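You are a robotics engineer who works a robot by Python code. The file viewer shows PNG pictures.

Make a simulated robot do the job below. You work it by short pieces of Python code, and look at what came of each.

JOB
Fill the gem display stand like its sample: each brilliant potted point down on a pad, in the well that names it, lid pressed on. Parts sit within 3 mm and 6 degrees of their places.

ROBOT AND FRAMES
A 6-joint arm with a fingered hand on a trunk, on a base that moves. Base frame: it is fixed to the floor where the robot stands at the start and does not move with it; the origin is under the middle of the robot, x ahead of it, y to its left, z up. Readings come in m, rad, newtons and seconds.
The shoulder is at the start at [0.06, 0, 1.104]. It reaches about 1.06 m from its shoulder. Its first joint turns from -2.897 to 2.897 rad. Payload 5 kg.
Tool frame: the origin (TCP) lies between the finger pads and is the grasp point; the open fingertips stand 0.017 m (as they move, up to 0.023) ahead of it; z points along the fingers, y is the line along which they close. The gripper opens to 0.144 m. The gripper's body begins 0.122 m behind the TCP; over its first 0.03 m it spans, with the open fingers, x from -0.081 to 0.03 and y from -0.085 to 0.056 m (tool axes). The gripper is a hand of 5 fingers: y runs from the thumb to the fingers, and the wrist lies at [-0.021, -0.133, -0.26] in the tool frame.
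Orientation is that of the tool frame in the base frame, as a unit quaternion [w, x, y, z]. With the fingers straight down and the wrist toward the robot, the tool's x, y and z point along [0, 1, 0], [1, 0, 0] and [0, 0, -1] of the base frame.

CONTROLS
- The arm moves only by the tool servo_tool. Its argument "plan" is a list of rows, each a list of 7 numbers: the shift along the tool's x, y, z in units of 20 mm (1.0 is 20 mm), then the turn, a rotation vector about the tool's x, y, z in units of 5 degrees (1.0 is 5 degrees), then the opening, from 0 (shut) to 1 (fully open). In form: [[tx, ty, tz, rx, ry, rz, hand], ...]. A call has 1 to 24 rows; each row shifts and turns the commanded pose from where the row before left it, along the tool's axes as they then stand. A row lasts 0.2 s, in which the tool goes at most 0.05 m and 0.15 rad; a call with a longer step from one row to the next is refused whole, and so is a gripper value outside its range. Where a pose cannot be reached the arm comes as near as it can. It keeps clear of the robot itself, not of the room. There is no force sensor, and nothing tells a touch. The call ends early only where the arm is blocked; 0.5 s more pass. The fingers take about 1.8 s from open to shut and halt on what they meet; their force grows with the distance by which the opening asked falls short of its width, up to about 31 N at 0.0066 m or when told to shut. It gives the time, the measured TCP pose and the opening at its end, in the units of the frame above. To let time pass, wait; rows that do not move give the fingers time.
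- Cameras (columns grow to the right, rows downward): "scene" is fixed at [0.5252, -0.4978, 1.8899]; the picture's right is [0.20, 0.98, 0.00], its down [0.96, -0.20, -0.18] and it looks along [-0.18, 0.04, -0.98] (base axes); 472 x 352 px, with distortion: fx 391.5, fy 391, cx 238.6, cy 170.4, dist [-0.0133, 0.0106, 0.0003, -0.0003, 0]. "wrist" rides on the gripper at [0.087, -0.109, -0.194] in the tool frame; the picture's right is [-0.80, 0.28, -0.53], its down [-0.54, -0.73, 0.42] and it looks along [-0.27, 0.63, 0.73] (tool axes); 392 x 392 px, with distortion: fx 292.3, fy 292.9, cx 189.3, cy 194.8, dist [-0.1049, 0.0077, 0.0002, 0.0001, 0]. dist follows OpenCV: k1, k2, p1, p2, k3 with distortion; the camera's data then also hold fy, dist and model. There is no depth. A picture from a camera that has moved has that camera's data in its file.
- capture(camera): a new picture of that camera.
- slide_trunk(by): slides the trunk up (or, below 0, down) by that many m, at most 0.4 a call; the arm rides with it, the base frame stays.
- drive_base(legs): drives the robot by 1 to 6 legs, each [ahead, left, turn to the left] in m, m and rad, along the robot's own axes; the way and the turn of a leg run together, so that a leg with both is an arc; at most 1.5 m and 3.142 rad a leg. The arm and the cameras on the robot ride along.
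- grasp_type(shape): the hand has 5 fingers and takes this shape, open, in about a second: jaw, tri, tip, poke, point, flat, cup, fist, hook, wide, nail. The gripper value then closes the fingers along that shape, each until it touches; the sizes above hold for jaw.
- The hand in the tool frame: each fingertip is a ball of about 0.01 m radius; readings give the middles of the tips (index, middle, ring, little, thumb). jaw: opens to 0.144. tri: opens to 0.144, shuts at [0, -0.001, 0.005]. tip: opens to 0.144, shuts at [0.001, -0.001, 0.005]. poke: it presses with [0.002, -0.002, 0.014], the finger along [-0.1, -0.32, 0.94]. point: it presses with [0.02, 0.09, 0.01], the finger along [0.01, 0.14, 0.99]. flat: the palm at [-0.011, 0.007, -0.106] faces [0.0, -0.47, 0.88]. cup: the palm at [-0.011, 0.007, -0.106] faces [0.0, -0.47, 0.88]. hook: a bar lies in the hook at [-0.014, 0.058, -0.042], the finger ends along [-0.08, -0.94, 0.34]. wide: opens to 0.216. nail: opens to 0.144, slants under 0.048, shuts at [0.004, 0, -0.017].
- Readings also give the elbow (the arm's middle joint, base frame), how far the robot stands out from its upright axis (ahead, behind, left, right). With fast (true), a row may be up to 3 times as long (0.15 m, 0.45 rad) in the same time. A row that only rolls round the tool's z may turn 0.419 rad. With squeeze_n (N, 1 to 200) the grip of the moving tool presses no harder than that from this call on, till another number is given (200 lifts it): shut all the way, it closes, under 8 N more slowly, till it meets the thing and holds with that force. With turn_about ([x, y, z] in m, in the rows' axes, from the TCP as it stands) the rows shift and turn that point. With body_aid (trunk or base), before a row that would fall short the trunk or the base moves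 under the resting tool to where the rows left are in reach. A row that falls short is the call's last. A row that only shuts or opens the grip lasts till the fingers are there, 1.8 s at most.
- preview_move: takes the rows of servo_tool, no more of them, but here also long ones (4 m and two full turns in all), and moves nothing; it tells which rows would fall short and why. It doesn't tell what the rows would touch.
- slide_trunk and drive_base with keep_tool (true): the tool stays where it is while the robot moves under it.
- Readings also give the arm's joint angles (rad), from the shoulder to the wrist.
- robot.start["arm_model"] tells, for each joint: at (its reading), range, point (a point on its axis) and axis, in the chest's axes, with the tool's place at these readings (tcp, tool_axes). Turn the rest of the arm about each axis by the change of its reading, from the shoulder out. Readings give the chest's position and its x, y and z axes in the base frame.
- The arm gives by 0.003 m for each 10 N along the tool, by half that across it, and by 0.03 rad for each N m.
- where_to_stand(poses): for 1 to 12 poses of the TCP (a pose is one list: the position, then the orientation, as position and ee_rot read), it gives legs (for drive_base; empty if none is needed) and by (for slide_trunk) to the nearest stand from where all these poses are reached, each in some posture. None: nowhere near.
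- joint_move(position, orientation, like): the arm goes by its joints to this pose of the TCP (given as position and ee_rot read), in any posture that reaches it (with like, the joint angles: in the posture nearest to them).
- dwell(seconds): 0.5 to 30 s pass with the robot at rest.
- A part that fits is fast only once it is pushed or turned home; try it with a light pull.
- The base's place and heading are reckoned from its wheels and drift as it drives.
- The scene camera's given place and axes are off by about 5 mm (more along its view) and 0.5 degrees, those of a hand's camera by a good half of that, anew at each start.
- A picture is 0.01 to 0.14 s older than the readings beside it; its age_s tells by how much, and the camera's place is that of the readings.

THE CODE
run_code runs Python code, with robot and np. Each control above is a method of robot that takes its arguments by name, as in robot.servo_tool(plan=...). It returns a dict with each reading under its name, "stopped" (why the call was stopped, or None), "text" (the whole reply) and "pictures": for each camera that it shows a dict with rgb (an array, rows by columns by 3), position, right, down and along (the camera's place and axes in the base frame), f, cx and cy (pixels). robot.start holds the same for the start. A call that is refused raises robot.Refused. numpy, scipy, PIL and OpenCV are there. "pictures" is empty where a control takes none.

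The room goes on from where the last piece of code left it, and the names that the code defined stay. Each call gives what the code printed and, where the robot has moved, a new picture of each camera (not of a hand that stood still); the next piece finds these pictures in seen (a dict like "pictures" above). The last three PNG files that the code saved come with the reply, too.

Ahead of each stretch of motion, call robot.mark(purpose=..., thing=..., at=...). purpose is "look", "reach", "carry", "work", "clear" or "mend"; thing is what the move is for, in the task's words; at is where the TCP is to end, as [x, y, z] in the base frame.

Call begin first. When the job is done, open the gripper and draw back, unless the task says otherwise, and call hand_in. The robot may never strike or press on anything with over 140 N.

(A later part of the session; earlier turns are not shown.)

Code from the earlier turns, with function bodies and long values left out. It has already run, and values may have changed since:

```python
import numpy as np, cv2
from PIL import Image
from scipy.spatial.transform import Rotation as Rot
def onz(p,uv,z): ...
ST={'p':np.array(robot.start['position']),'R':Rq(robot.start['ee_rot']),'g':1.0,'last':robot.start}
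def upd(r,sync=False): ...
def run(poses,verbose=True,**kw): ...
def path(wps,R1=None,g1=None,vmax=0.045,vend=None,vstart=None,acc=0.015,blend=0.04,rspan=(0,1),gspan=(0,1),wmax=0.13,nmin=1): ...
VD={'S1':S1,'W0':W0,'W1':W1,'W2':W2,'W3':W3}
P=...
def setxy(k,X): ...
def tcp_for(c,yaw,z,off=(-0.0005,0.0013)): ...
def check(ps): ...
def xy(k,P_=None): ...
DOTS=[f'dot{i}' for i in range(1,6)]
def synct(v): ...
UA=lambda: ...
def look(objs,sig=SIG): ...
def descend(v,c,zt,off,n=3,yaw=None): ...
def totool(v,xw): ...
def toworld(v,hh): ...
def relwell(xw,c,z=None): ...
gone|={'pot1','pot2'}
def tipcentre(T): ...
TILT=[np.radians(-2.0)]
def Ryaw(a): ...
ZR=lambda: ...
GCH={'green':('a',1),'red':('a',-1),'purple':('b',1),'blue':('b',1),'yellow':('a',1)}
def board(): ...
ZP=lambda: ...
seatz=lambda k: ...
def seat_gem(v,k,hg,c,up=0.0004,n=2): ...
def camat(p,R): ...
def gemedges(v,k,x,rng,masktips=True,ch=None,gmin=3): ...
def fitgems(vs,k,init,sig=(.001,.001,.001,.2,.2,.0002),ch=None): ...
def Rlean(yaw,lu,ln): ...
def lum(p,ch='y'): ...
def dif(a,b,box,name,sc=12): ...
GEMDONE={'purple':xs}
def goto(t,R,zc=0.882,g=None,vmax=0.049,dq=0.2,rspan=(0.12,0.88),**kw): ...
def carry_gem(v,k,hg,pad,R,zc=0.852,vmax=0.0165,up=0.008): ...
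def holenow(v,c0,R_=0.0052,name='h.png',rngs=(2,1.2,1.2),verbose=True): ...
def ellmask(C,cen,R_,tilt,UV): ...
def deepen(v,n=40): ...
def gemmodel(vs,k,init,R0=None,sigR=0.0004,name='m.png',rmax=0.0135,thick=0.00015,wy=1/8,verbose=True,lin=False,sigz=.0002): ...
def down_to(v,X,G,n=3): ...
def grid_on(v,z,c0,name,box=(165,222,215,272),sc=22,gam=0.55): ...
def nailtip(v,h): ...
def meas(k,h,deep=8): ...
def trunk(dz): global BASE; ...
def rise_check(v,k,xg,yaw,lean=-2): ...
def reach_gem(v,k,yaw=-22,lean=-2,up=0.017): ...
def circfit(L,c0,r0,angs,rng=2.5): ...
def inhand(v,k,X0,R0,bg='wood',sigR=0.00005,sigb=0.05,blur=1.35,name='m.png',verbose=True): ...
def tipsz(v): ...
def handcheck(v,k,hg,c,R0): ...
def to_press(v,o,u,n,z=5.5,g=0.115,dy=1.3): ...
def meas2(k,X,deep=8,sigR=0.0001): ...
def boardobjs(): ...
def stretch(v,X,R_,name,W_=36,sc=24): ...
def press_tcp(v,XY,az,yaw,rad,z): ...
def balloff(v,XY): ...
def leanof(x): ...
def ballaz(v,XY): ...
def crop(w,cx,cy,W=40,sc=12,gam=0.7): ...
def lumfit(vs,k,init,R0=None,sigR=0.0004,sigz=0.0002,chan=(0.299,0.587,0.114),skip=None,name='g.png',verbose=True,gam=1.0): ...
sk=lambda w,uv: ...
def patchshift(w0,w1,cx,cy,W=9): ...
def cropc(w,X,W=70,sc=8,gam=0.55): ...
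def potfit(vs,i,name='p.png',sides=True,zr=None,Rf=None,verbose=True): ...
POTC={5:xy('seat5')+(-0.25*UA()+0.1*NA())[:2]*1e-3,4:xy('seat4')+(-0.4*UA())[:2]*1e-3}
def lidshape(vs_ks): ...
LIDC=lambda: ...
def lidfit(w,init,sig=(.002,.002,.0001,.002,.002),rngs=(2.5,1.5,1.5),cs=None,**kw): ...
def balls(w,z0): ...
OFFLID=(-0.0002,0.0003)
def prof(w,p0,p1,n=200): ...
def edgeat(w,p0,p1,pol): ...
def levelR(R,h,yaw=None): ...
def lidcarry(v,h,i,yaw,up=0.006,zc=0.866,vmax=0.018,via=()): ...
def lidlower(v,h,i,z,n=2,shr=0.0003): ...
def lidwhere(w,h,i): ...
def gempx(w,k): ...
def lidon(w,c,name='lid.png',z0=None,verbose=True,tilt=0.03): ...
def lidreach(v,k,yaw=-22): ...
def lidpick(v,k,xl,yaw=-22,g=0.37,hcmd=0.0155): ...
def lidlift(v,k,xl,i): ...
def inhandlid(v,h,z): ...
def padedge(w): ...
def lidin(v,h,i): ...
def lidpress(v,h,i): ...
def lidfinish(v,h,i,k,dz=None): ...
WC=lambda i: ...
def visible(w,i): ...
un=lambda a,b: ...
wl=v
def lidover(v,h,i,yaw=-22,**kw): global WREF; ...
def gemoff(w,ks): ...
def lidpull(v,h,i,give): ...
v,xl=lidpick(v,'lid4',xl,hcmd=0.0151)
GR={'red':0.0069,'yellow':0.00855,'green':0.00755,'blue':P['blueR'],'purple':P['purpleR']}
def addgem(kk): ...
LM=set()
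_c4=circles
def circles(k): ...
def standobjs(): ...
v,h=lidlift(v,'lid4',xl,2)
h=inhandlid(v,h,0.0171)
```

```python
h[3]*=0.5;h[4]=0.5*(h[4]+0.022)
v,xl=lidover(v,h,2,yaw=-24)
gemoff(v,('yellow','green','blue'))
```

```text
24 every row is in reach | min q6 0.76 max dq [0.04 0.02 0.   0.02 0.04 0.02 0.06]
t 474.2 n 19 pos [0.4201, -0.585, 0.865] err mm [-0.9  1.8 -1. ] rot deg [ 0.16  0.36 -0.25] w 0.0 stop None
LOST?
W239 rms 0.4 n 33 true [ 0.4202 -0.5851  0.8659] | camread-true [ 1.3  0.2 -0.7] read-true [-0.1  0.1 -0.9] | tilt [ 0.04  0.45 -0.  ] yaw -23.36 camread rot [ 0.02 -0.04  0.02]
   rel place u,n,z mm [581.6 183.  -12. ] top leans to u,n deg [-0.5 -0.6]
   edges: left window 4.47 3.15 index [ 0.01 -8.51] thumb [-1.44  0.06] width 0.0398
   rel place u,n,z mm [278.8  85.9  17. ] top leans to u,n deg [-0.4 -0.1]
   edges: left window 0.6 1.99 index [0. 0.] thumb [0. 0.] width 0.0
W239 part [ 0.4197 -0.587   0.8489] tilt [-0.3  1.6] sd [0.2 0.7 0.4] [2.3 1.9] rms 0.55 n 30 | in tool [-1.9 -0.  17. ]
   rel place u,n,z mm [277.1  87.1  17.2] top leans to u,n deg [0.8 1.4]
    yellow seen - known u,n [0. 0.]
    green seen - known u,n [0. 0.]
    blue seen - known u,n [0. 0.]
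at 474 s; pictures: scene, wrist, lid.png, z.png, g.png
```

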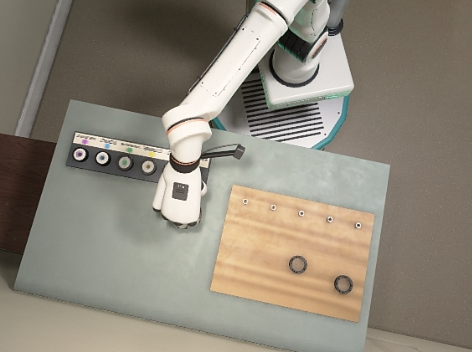

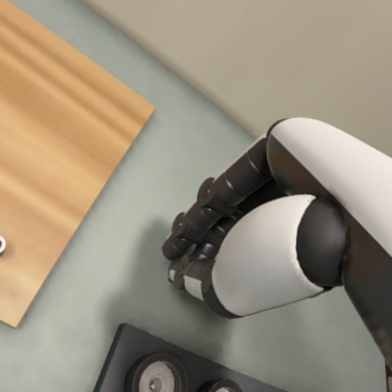

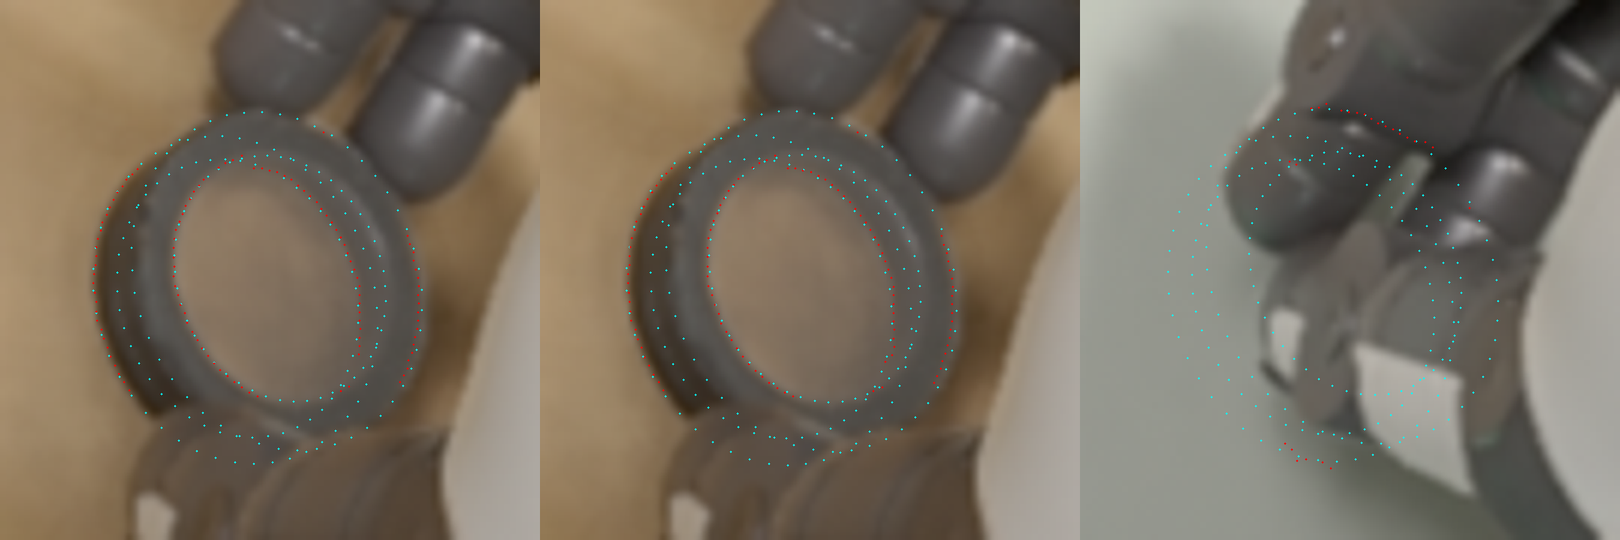

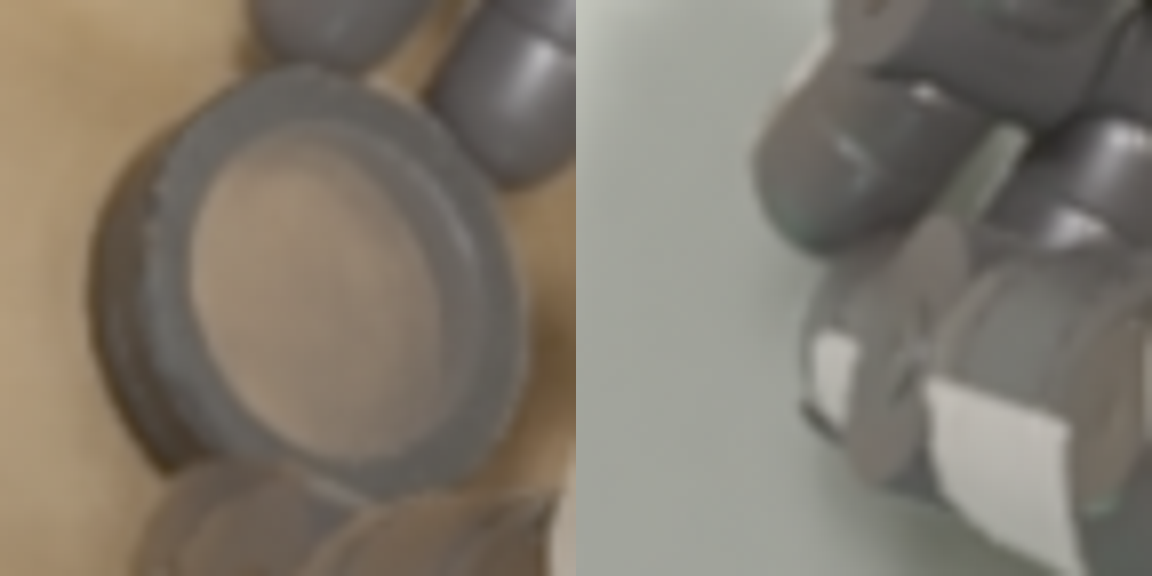

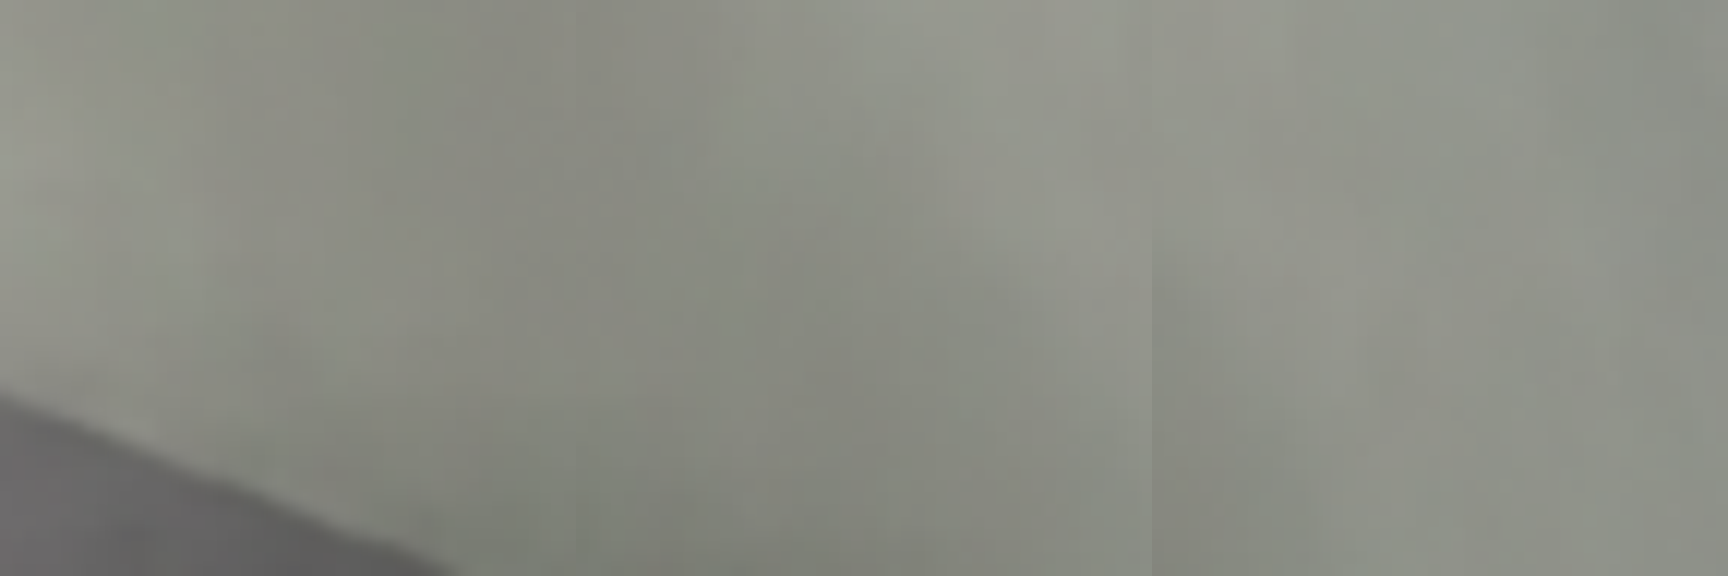

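```python
sc=seen['scene']['rgb'].astype(float)
Image.fromarray(seen['scene']['rgb'][235:305,270:370]).resize((1000,700),Image.BICUBIC).save('z.png')
def cen(px):
    L=sc@[.299,.587,.114];ys,xs_=np.mgrid[px[1]-13:px[1]+14,px[0]-13:px[0]+14];w_=np.clip(95-L[ys,xs_],0,30);return np.array([(w_*xs_).sum(),(w_*ys).sum()])/w_.sum()
a,b=cen((298,264)),cen((343,284));Cs=seen['scene'];A,B=[onz(Cs,q,P['zb']+0.008)[:2] for q in (a,b)]
c_new=xy('lid5')+A-B;print(c_new,c_new-xy('lid4'))
setxy('lid4',c_new) if 0 else None
P['lid4_x'],P['lid4_y']=c_new
TILT[0]=np.radians(-0.7)
synct(v);t=tcp_for(c_new,-22,P['zb']+0.044,OFFLID)
ps=path([np.r_[t[:2]+0.02*(ST['p'][:2]-t[:2])/np.linalg.norm(ST['p'][:2]-t[:2]),0.866],t],Ryaw(-22),0.41,vmax=0.045,blend=0.03,gspan=(0,0.7));assert check(ps)
robot.mark(purpose='mend',thing='lid that slipped, pick it up again',at=list(t-[0,0,0.028]))
r=run(ps);v=look(board());deepen(v,4)
xl=lidfit(v,np.r_[c_new,P['zb']],sig=(.004,.004,.0001,.002,.002),rngs=(5,3,2,1.5));print((xl[:2]-c_new)*1e3)
Image.fromarray(np.hstack([cropc(w,np.r_[c_,P['zb']+.005],W=70,sc=8) for w,c_ in (('W235',[0.6246,-0.3417]),(v,xl[:2]))])).save('z2.png')
```

```text
[ 0.61894851 -0.34511673] [-0.0056792  -0.00343756]
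10 every row is in reach | min q6 0.81 max dq [0.09 0.03 0.   0.04 0.08 0.03 0.14]
t 477.3 n 10 pos [0.6181, -0.3454, 0.8524] err mm [-0.6 -0.6 -1.7] rot deg [-0.28  0.01  0.24] w 0.0587 stop None
W240 rms 0.09 n 100 true [ 0.6177 -0.3448  0.8543] | camread-true [-0.6  0.3  0.7] read-true [ 0.4 -0.6 -1.9] | tilt [-0.16 -0.06 -0.  ] yaw -21.85 camread rot [ 0.01 -0.    0.  ]
W240 part [ 0.6191 -0.3448  0.8101] tilt [-0. -0.] sd [0.1 0.1 0.1] [0.1 0.1] rms 0.2 n 157 | in tool [ 0.6  0.7 44.2]
[0.17719795 0.33334487]
at 477 s; pictures: scene, wrist, z.png, lid.png, z2.png
```

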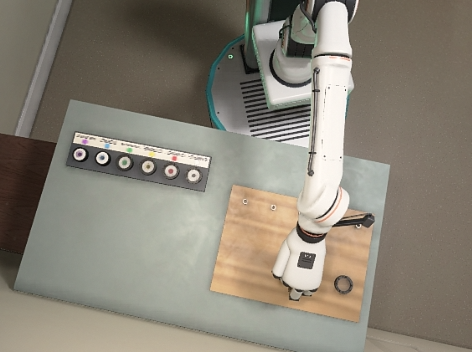

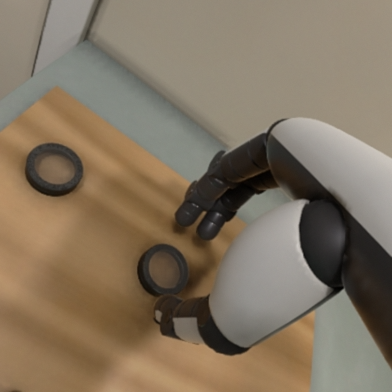

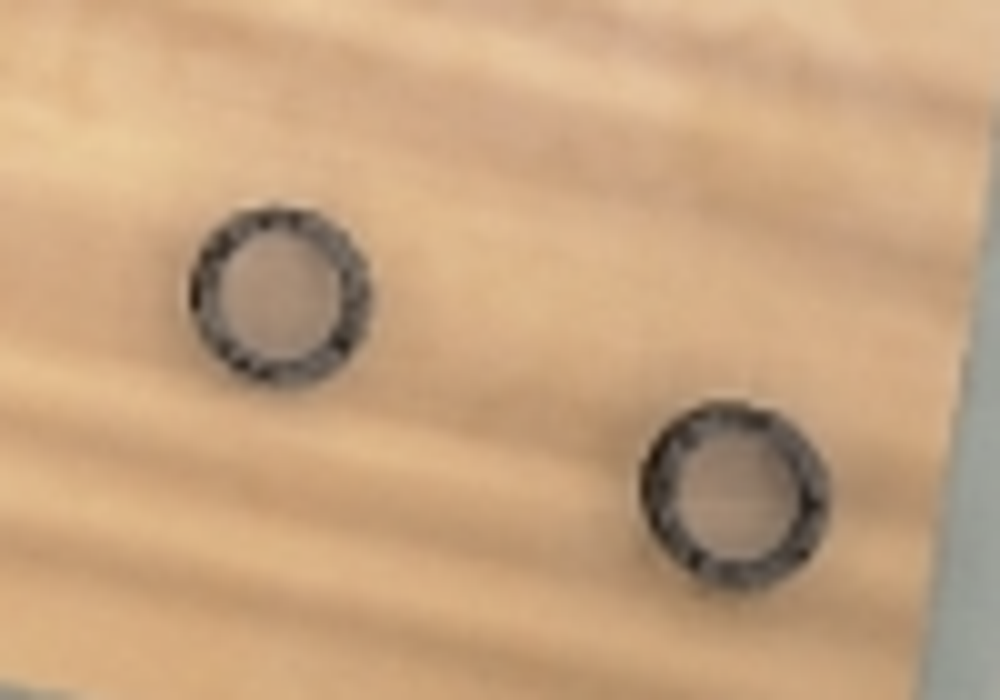

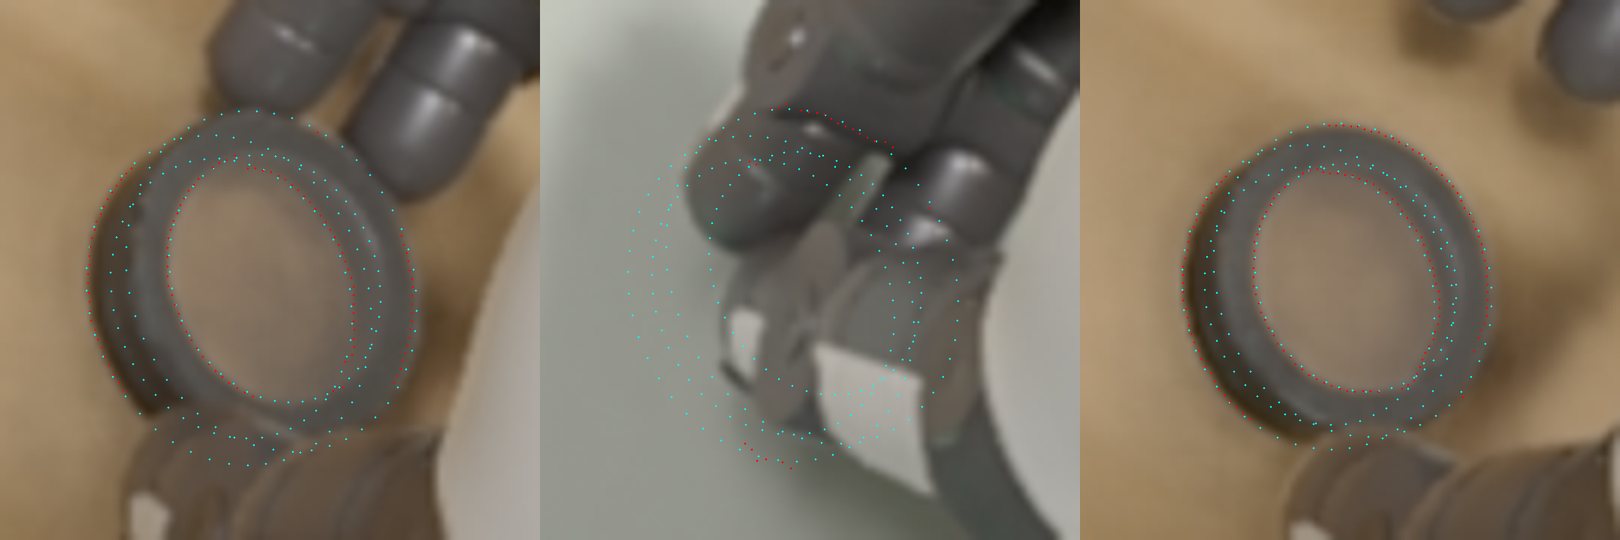

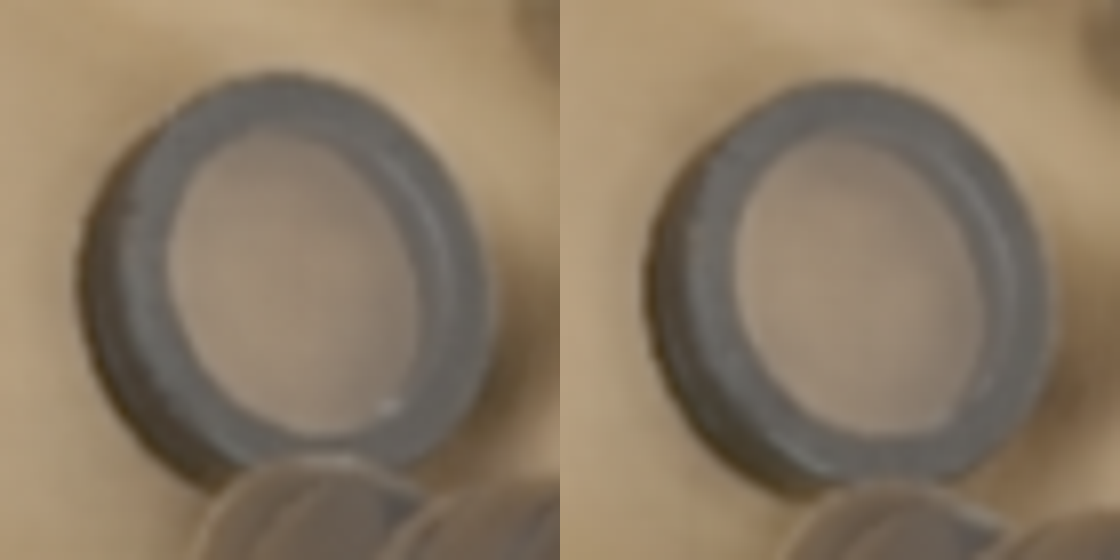

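```python
P['lid4_x'],P['lid4_y']=xl[:2];gone.discard('lid4');wref=v
def flex(w,wref): print('flex px: index',patchshift(wref,w,186,215,7),'middle',patchshift(wref,w,208,230,7),'thumb',patchshift(wref,w,166,314,8))
ps=descend(v,xl[:2],P['zb']+0.0146,OFFLID,n=4,yaw=-22)
r=run(ps);v=look(board());deepen(v,4);balls(v,P['zb']);flex(v,wref);xl=lidfit(v,np.r_[xl[:2],P['zb']])
print('lid1 case');flex('W197','W196');print('lid2 case');flex('W212','W211')
```

```text
t 478.6 n 4 pos [0.6201, -0.3445, 0.8251] err mm [ 1.2 -0.   0.4] rot deg [-0.05  0.3  -0.18] w 0.0594 stop None
W241 rms 0.1 n 143 true [ 0.6189 -0.3444  0.8261] | camread-true [ 0.8 -0.8  0.2] read-true [ 1.2 -0.1 -1. ] | tilt [-0.12  0.05 -0.  ] yaw -22.12 camread rot [-0.01 -0.02  0.01]
TCP h 15.9 ball centres h (index, middle, thumb) [np.float64(10.7), np.float64(11.7), np.float64(11.4)] tips [[12.1, 40.0, 5.7], [-12.4, 40.1, 4.7], [-0.7, -42.1, 4.0]]
flex px: index [0.   0.06] middle [ 0. -0.] thumb [0.02 0.7 ]
W241 part [ 0.6192 -0.3448  0.8101] tilt [-0.  -0.1] sd [0.1 0.1 0.1] [0.1 0.1] rms 0.23 n 171 | in tool [-0.2  0.2 16. ]
lid1 case
flex px: index [ 0.   -0.12] middle [ 0.   -0.01] thumb [ 0.11 -0.44]
lid2 case
flex px: index [0.   0.02] middle [-0.12 -0.05] thumb [-0.13  1.34]
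at 479 s; pictures: scene, wrist, lid.png
```

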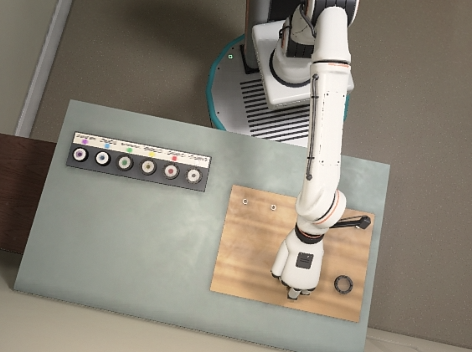

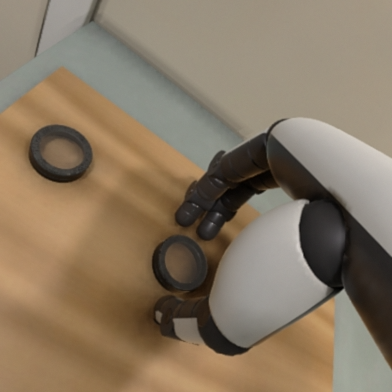

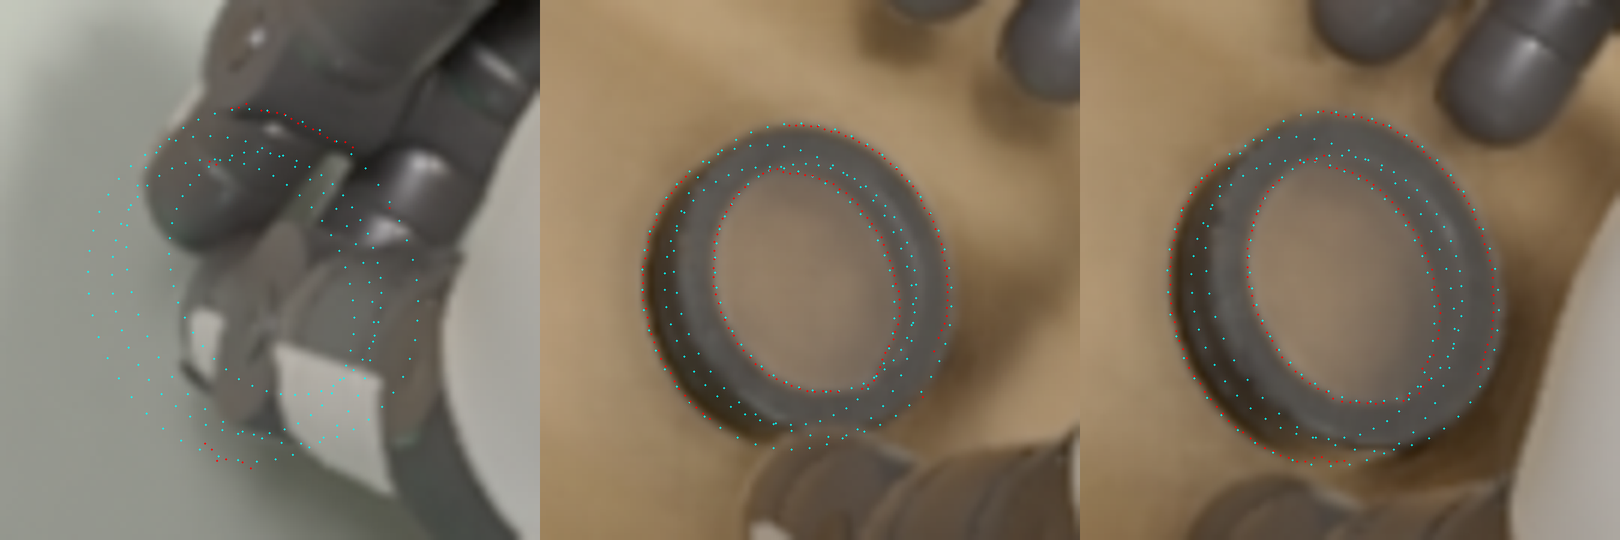

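```python
synct(v);TILT[0]=np.radians(0.8);R1_=Ryaw(-22);th=np.array([0,-0.042,0.015]);c_=ST['p']+ST['R']@th
ps=[]
for a in (0.5,1):
    R_=ST['R']@Rot.from_rotvec(Rot.from_matrix(ST['R'].T@R1_).as_rotvec()*a).as_matrix();ps.append((c_-R_@th,R_,ST['g']))
r=run(ps);v=look(board());deepen(v,4);balls(v,P['zb']);flex(v,wref);xl=lidfit(v,np.r_[xl[:2],P['zb']])
```

```text
t 479.4 n 2 pos [0.6202, -0.3453, 0.8252] err mm [ 0.9 -0.8  0.2] rot deg [ 0.14 -0.17 -0.18] w 0.0591 stop None
W242 rms 0.1 n 142 true [ 0.6199 -0.3447  0.8259] | camread-true [ 0.2  0.5 -0.7] read-true [ 0.3 -0.6 -0.7] | tilt [ 0.05 -0.2  -0.  ] yaw -22.2 camread rot [0.01 0.02 0.06]
TCP h 15.7 ball centres h (index, middle, thumb) [np.float64(10.4), np.float64(10.5), np.float64(12.2)] tips [[11.9, 38.8, 4.9], [-12.2, 39.2, 4.7], [0.0, -41.2, 4.0]]
flex px: index [0.1 0.9] middle [0.14 0.19] thumb [-0.77 -0.25]
W242 part [ 0.6191 -0.3448  0.8101] tilt [-0.  -0.1] sd [0.1 0.1 0.1] [0.1 0.1] rms 0.2 n 155 | in tool [-0.4 -0.5 15.7]
at 479 s; pictures: scene, wrist, lid.png
```

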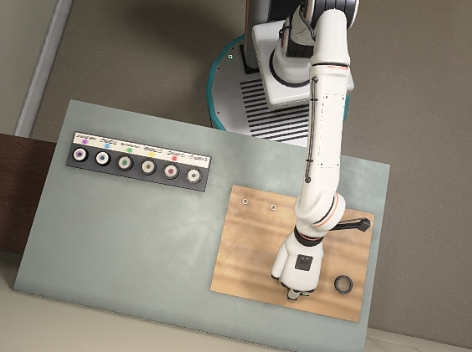

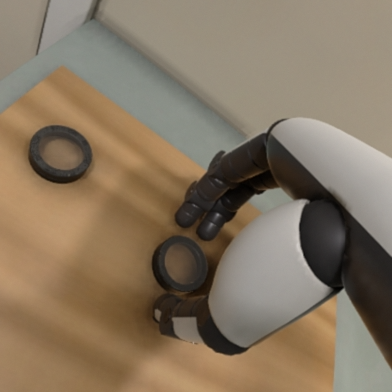

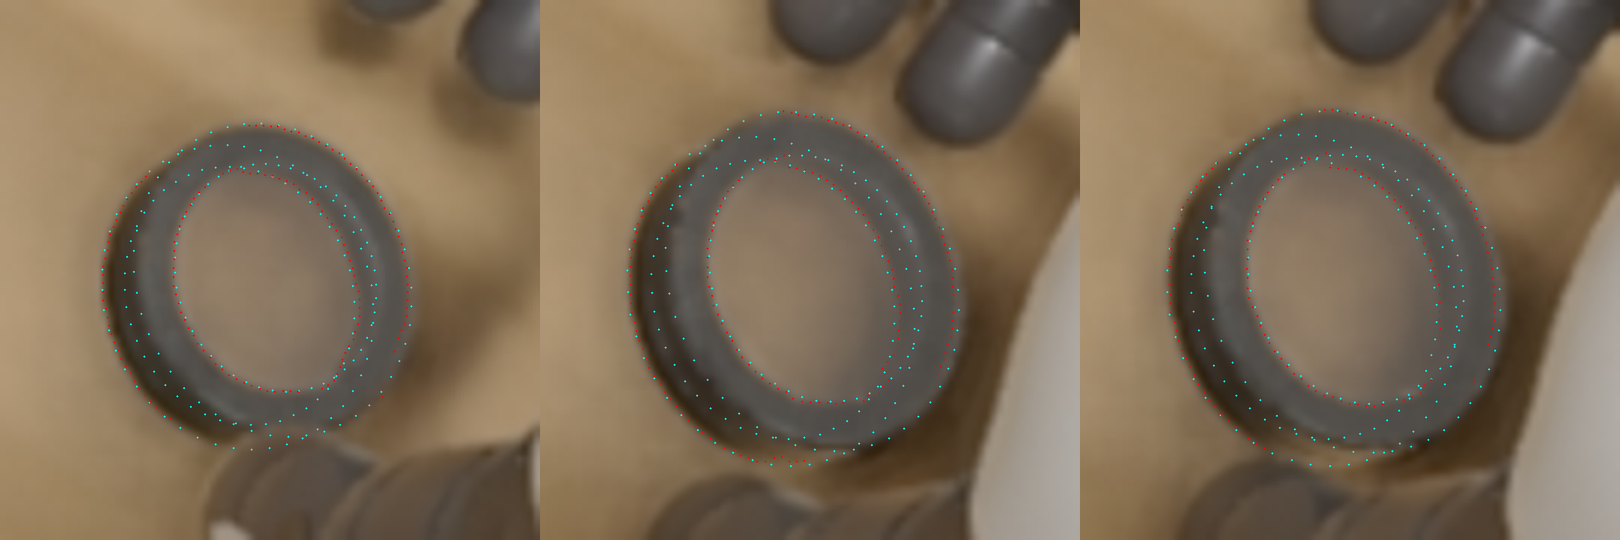

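```python
synct(v);TILT[0]=np.radians(0.0);R1_=Ryaw(-22);th=np.array([0,0.039,0.015]);c_=ST['p']+ST['R']@th
r=run([(c_-R1_@th+[0,0,0.0003],R1_,0.38)]);v=look(board());balls(v,P['zb'])
def holdtest(v):
    r=robot.dwell(seconds=1.0);upd(r);w=look(board());deepen(w,4)
    for q in (v,w): print(q,'left foot',edgeat(q,(146,262),(156,262),-1),'left window',edgeat(q,(159,258),(169,258),1),'right window',edgeat(q,(190,266),(200,266),-1),'low window',edgeat(q,(181,276),(181,286),-1),'width',VD[q]['w'])
    print('tips',patchshift(v,w,182,222,7),patchshift(v,w,206,240,7),patchshift(v,w,168,300,9));return w
v,h=lidlift(v,'lid4',xl,2);v=holdtest(v)
```

```text
t 480.1 n 1 pos [0.6179, -0.3452, 0.8273] err mm [-1.8 -0.5  1.6] rot deg [0.28 0.19 0.24] w 0.0531 stop None
W243 rms 0.1 n 132 true [ 0.6184 -0.3442  0.8254] | camread-true [-0.4 -0.9  0.2] read-true [-0.5 -1.   1.9] | tilt [ 0.37  0.05 -0.  ] yaw -21.67 camread rot [-0.03  0.02  0.03]
TCP h 15.3 ball centres h (index, middle, thumb) [np.float64(10.3), np.float64(9.8), np.float64(10.8)] tips [[12.0, 36.1, 4.9], [-12.3, 36.6, 5.3], [-0.5, -38.1, 4.6]]
t 481.0 n 2 pos [0.6199, -0.3454, 0.8243] err mm [ 1.5 -1.2 -1.1] rot deg [-0.18 -0.34  0.07] w 0.0445 stop None
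[[0.0126, 0.0319, 0.0064], [-0.012, 0.0321, 0.0051]] [-0.0004, -0.0306, 0.0032] (array([0.1, 1.9]), np.float64(32.5))
W244 rms 0.1 n 108 true [ 0.6202 -0.345   0.8251] | camread-true [ 0.8 -0.6 -0. ] read-true [-0.3 -0.4 -0.8] | tilt [ 0.19 -0.39  0.  ] yaw -21.71 camread rot [-0.01 -0.01 -0.01]
TCP h 15.0 ball centres h (index, middle, thumb) [np.float64(8.8), np.float64(10.0), np.float64(11.6)] tips [[12.6, 31.9, 6.4], [-12.0, 32.1, 5.1], [-0.4, -30.6, 3.2]]
W244 part [ 0.6224 -0.3461  0.8101] tilt [-0.3  0.4] sd [0.1 0.1 0.2] [0.3 0.5] rms 0.23 n 103 | in tool [-0.3  2.3 15.1]
t 482.1 n 4 pos [0.6196, -0.3445, 0.8359] err mm [-0.6  0.5 -2.2] rot deg [ 0.1   0.59 -0.05] w 0.0443 stop None
W245 rms 0.09 n 104 true [ 0.6193 -0.3443  0.8367] | camread-true [ 0.  -0.8  0.1] read-true [ 0.3 -0.2 -0.8] | tilt [ 0.29 -0.04 -0.  ] yaw -21.72 camread rot [-0.02  0.   -0.01]
W245 part [ 0.6219 -0.346   0.8201] tilt [-0.2 -0.9] sd [0.3 0.5 0.8] [0.4 0.5] rms 0.25 n 115 | in tool [-0.7  3.1 16.6]
[-3.000e-04  2.300e-03  1.510e-02  1.260e-02  1.030e-02 -9.999e-01] [-7.000e-04  3.100e-03  1.660e-02  2.000e-03 -1.610e-02 -9.999e-01]
   rel place u,n,z mm [-0.1  3.1  9.9] top leans to u,n deg [-0.2 -0.8]
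W246 rms 0.1 n 104 true [ 0.6194 -0.3445  0.8364] | camread-true [-0.3  0.9  0.1] read-true [-0.3  0.6 -0.8] | tilt [ 0.27  0.07 -0.  ] yaw -21.6 camread rot [0.02 0.01 0.01]
W245 left foot 6.68 left window 6.68 right window 7.39 low window 3.52 width 0.0443
W246 left foot 6.68 left window 6.68 right window 7.39 low window 3.62 width 0.0443
tips [ 0. -0.] [-0.   -0.02] [-0.   -0.02]
at 483 s; pictures: scene, wrist, lid.png
```

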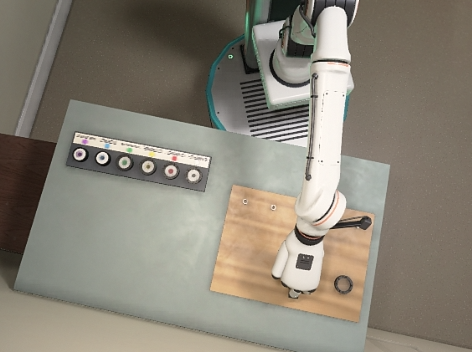

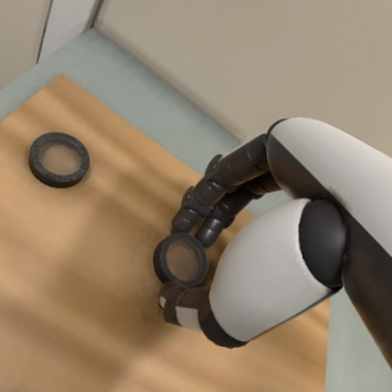

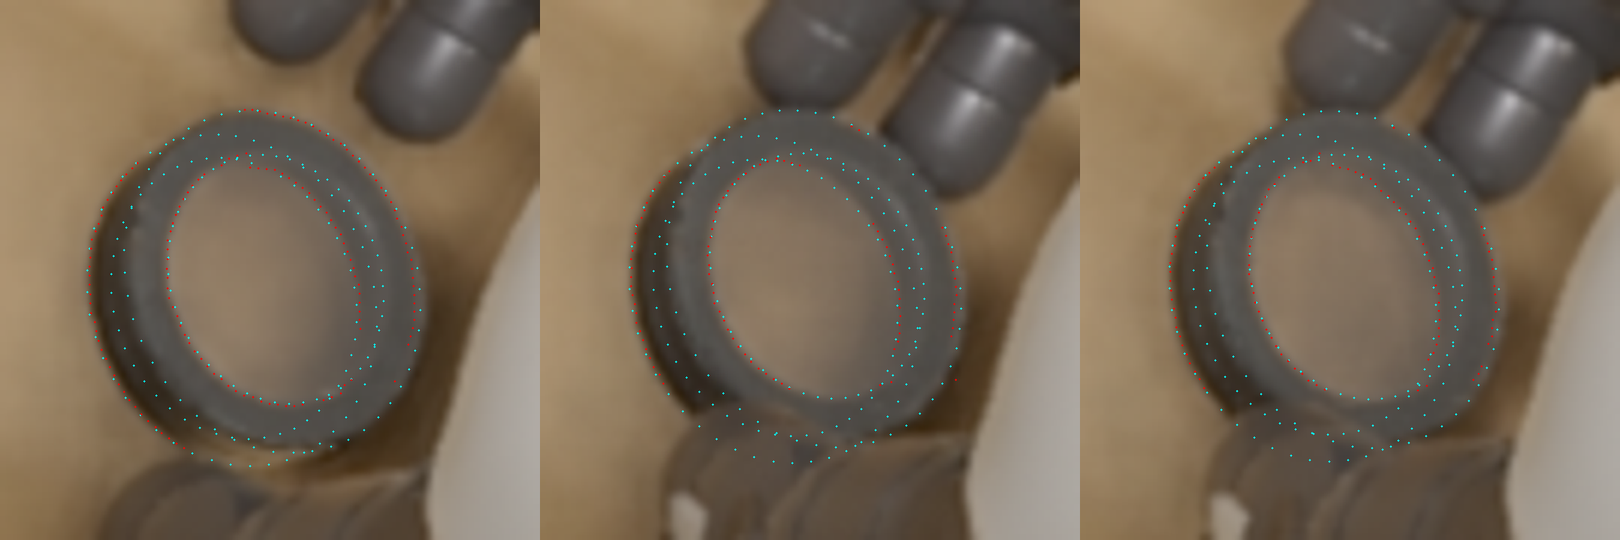

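```python
h=inhandlid(v,h,0.0156);h[3:5]=0.6*h[3:5]+0.4*np.array([0.008,0.0]);print(h.round(4))
def lidcarry(v,h,i,yaw,up=0.005,zc=0.8645,vmax=0.018,via=()):
    synct(v);R=levelR(Ryaw(yaw),h);T=np.r_[POTC[i],ZR()+up]-R@h[:3];p=ST['p'].copy();d=T[:2]-p[:2];d/=np.linalg.norm(d)
    at_u=lambda u:p[:2]+d*(u-p@UA())/(d@UA()[:2])
    ps=path([np.r_[at_u(-0.27),p[2]+0.006],np.r_[at_u(-0.40),zc],np.r_[T[:2]-0.006*d,zc],T],R,vmax=vmax,acc=0.003,blend=0.03,vstart=0.003,vend=0.003,rspan=(0.1,0.9))
    n=len(ps);assert check(ps[:24]);robot.mark(purpose='carry',thing='lid',at=list(T-[0,0,up+0.004]))
    m=int(np.ceil(n/24));L=int(np.ceil(n/m))
    for j in range(0,n,L):
        r=run(ps[j:j+L])
        if r['gripper_width']<0.03: print('LOST?');break
    return look(standobjs())
v,xl=lidover(v,h,2,yaw=-24)
gemoff(v,('yellow','green','blue'))
```

```text
W246 part [ 0.6216 -0.3457  0.8208] tilt [ 0.1 -0.6] sd [0.1 0.1 0.1] [0.3 0.4] rms 0.23 n 113 | in tool [-0.4  2.6 15.6]
[-4.000e-04  2.600e-03  1.560e-02  2.200e-03 -7.400e-03 -9.999e-01]
24 every row is in reach | min q6 0.77 max dq [0.04 0.02 0.   0.02 0.04 0.03 0.06]
t 487.9 n 19 pos [0.4171, -0.5838, 0.8608] err mm [-1.6  2.2 -1. ] rot deg [-0.12  0.59 -0.3 ] w 0.0411 stop None
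t 492.3 n 19 pos [0.231, -0.8092, 0.8536] err mm [-1.8  0.5  1.2] rot deg [-0.25  0.24  0.08] w 0.0418 stop None
W247 rms 0.27 n 141 true [ 0.2316 -0.8088  0.8553] | camread-true [ 0.1  0.5 -2.3] read-true [-0.6 -0.4 -1.7] | tilt [0.11 0.33 0.  ] yaw -23.92 camread rot [0.02 0.02 0.02]
   rel place u,n,z mm [576.5 183.5 -11. ] top leans to u,n deg [-0.1 -0.3]
   edges: left window 6.68 6.86 index [1.25 0.35] thumb [0.12 0.02] width 0.0443
   rel place u,n,z mm [ 0.3 -1.5  8. ] top leans to u,n deg [ 0.2 -0.1]
   edges: left window 5.98 5.74 index [0. 0.] thumb [0. 0.] width 0.0418
W247 part [ 0.233  -0.8099  0.8397] tilt [-0.9  0.4] sd [0.2 0.2 0.3] [0.5 0.6] rms 0.21 n 59 | in tool [-0.4  1.9 15.7]
   rel place u,n,z mm [ 0.3 -2.1  7.9] top leans to u,n deg [1. 0.]
    yellow seen - known u,n [-0.01  0.03]
    green seen - known u,n [ 0.09 -0.05]
    blue seen - known u,n [-0.63  0.16]
at 492 s; pictures: scene, wrist, lid.png, z.png, g.png
```

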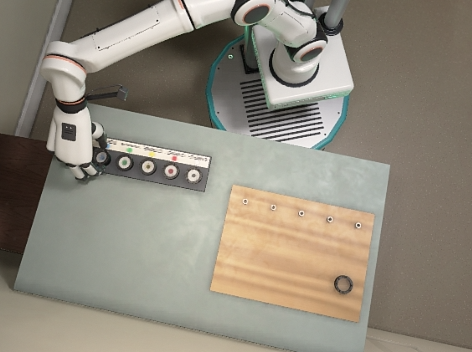

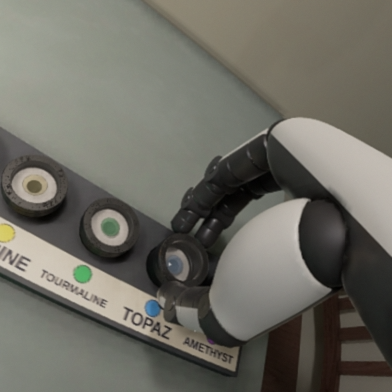

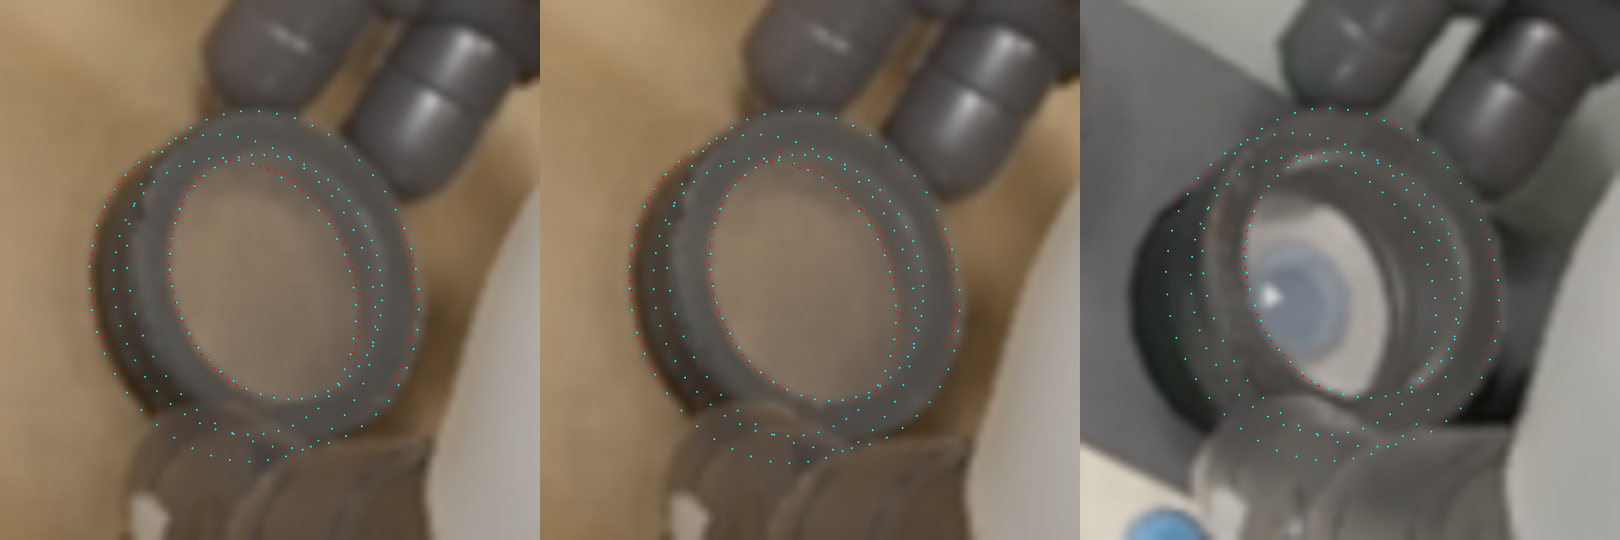

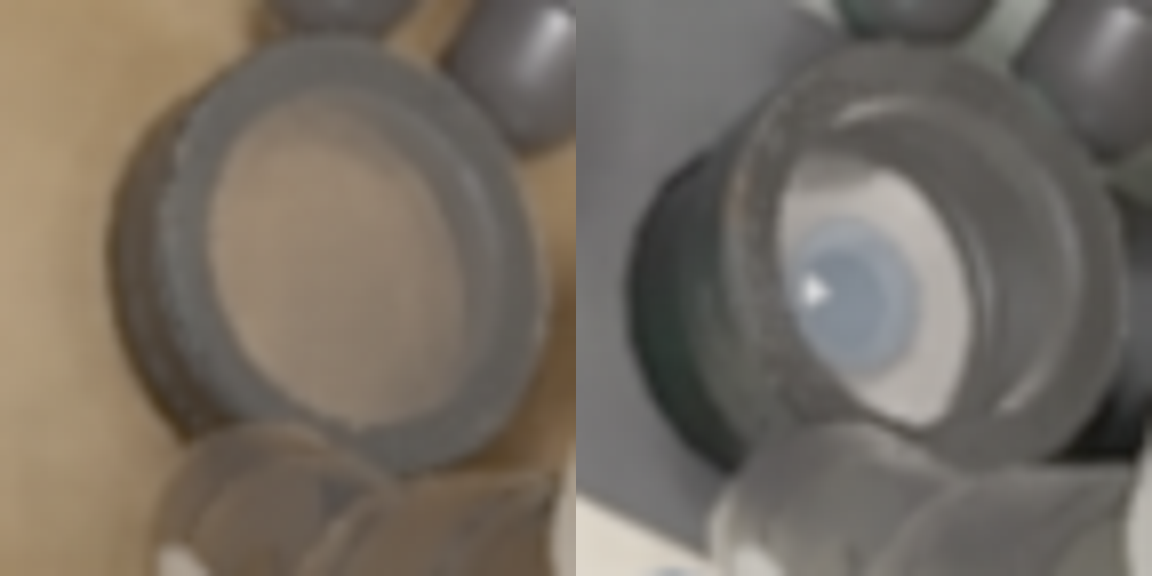

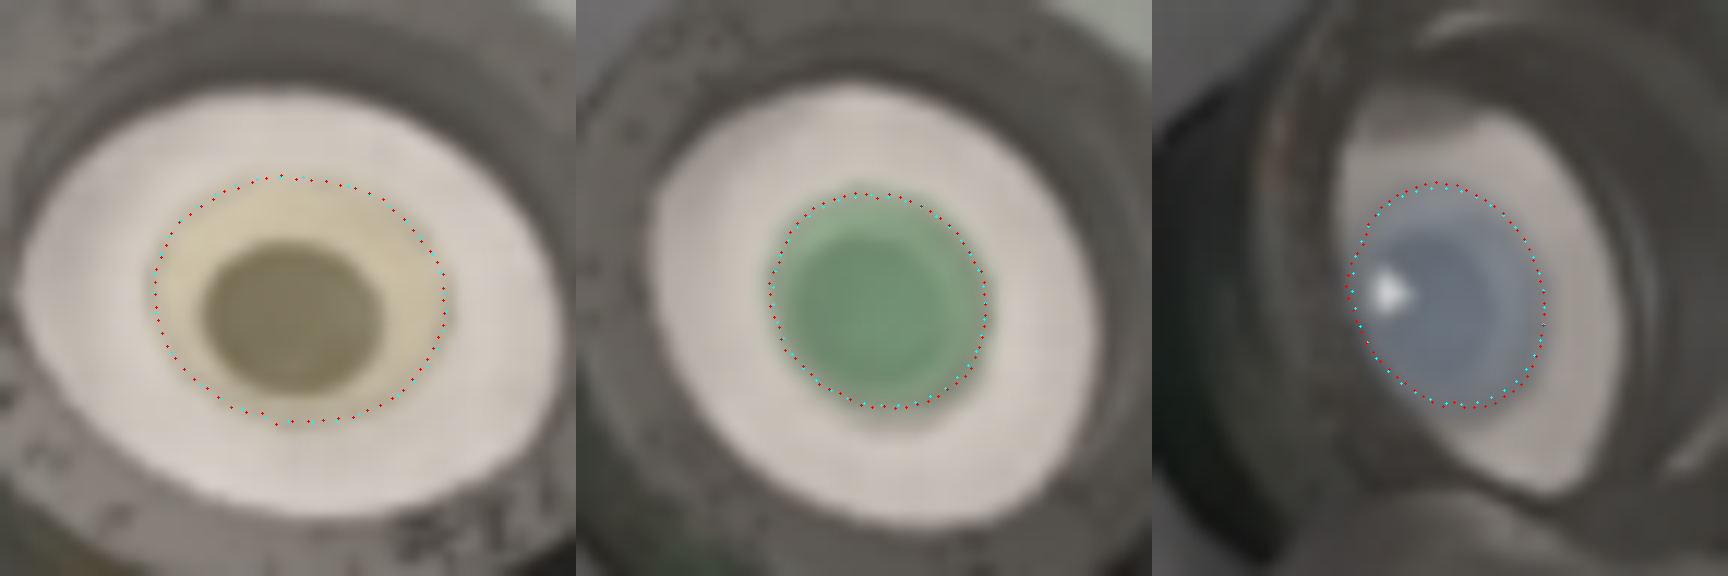

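```python
print(tipcentre(VD[v]['tips']),tipcentre(VD[wl]['tips']),tipcentre(VD['W246']['tips']),VD[v]['tips'][[0,1,4]])
h2_=h.copy();h2_[2]=0.0163;xl=lidfit(v,toworld(v,h2_),sig=(.001,.001,.00005,.03,.03));hn=totool(v,xl);print(hn.round(4))
h=np.r_[hn[0],hn[1]+0.0003,hn[2],0.5*(hn[3:]+h[3:])];relwell(toworld(v,h),POTC[2],ZR())
POTC[2]=POTC[2]+un(-0.25,0.05)
r=run(lidlower(v,h,2,ZR()+0.002))
v=look(standobjs());lidwhere(v,h,2)
```

```text
(array([-0.2,  1.4]), np.float64(32.3)) (array([ 1.2, -0.4]), np.float64(31.4)) (array([-0.6,  1.8]), np.float64(32.4)) [[ 0.0129  0.031   0.0057]
 [-0.013   0.0311  0.0042]
 [ 0.     -0.0309  0.0042]]
W247 part [ 0.2333 -0.8103  0.839 ] tilt [-1.1  0.2] sd [0.2 0.1 0. ] [0.5 0.6] rms 0.22 n 59 | in tool [-0.7  2.3 16.3]
[-7.000e-04  2.300e-03  1.630e-02  1.940e-02 -1.020e-02 -9.998e-01]
   rel place u,n,z mm [ 0.  -1.4  7.3] top leans to u,n deg [ 0.7 -0.1]
t 493.0 n 2 pos [0.2325, -0.8098, 0.8506] err mm [-0.1 -0.4  0.5] rot deg [-0.07  0.25 -0.  ] w 0.0418 stop None
W248 rms 0.29 n 139 true [ 0.2324 -0.8095  0.851 ] | camread-true [-0.3 -0.4 -0.9] read-true [ 0.1 -0.3 -0.4] | tilt [0.05 0.43 0.  ] yaw -23.97 camread rot [-0.02  0.02  0.02]
   rel place u,n,z mm [-0.1 -0.5  2.9] top leans to u,n deg [ 0.7 -0.1]
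   edges: left window 5.98 5.74 index [-0.   -0.01] thumb [0.   0.06] width 0.0418
at 493 s; pictures: scene, wrist, lid.png
```

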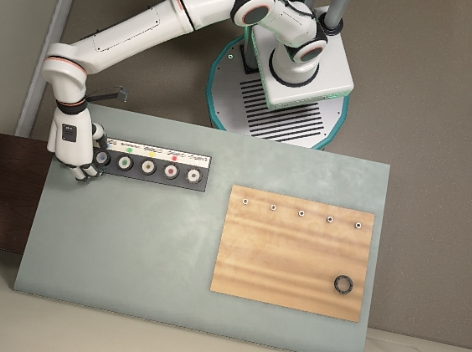

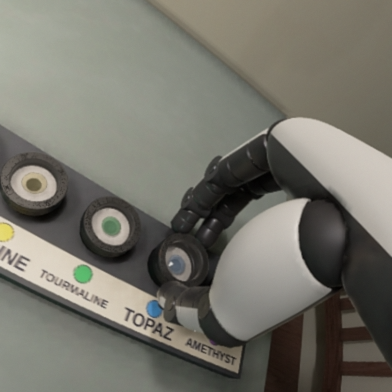

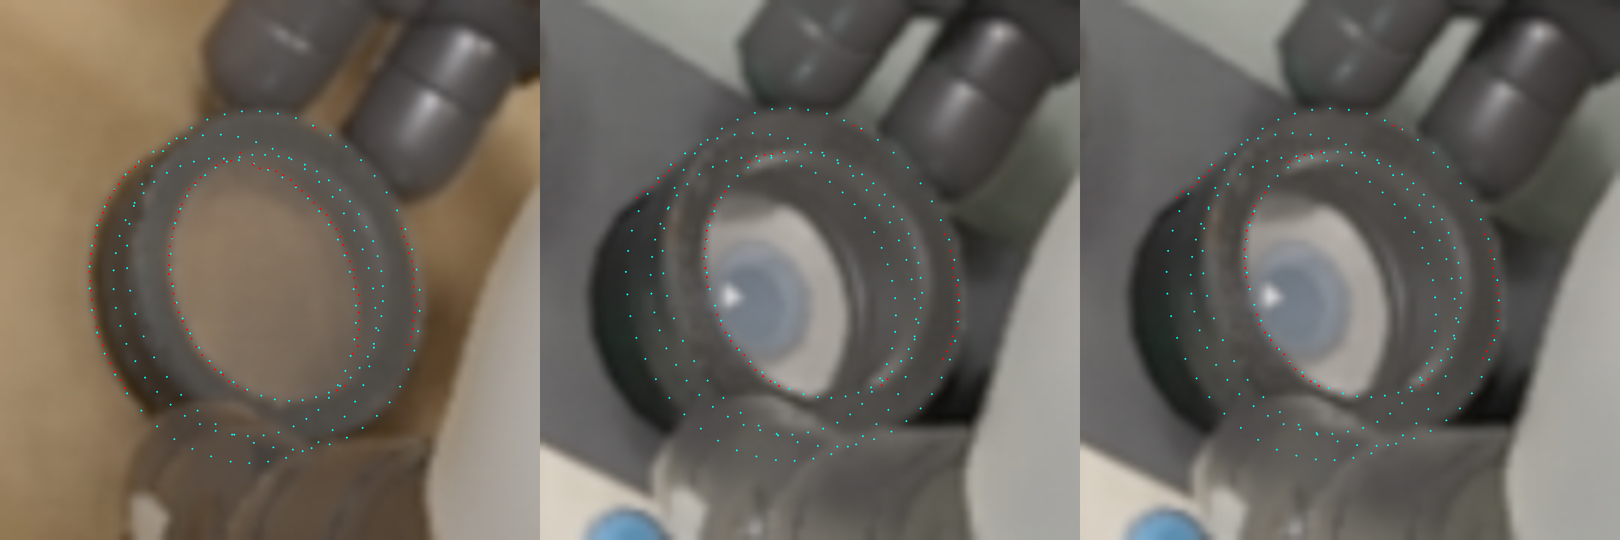

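```python
def padedge(w):
    I=prof(w,(156,262),(204,262),481);d=5;G=I[2*d:]-I[:-2*d];x=156+(np.arange(len(G))+d)*0.1
    a=x[np.argmax(np.where(x<171,G,-1e9))];b=x[np.argmin(np.where((x>183)&(x<199),G,1e9))];return round(b-a,2)
v=lidin(v,h,2)
```

```text
W249 rms 0.29 n 137 true [ 0.2326 -0.8099  0.8438] | camread-true [ 0.2 -0.9 -0.7] read-true [-0.1  0.3 -1.8] | tilt [0.   0.36 0.  ] yaw -23.97 camread rot [-0.02 -0.    0.  ]
   rel place u,n,z mm [-0.4 -0.1 -4.2] top leans to u,n deg [ 0.8 -0.1]
   edges: left window 6.43 6.53 index [0.6  0.09] thumb [ 0.02 -0.05] width 0.0422
pad width 20.6 28.5
at 494 s; pictures: scene, wrist, z.png
```

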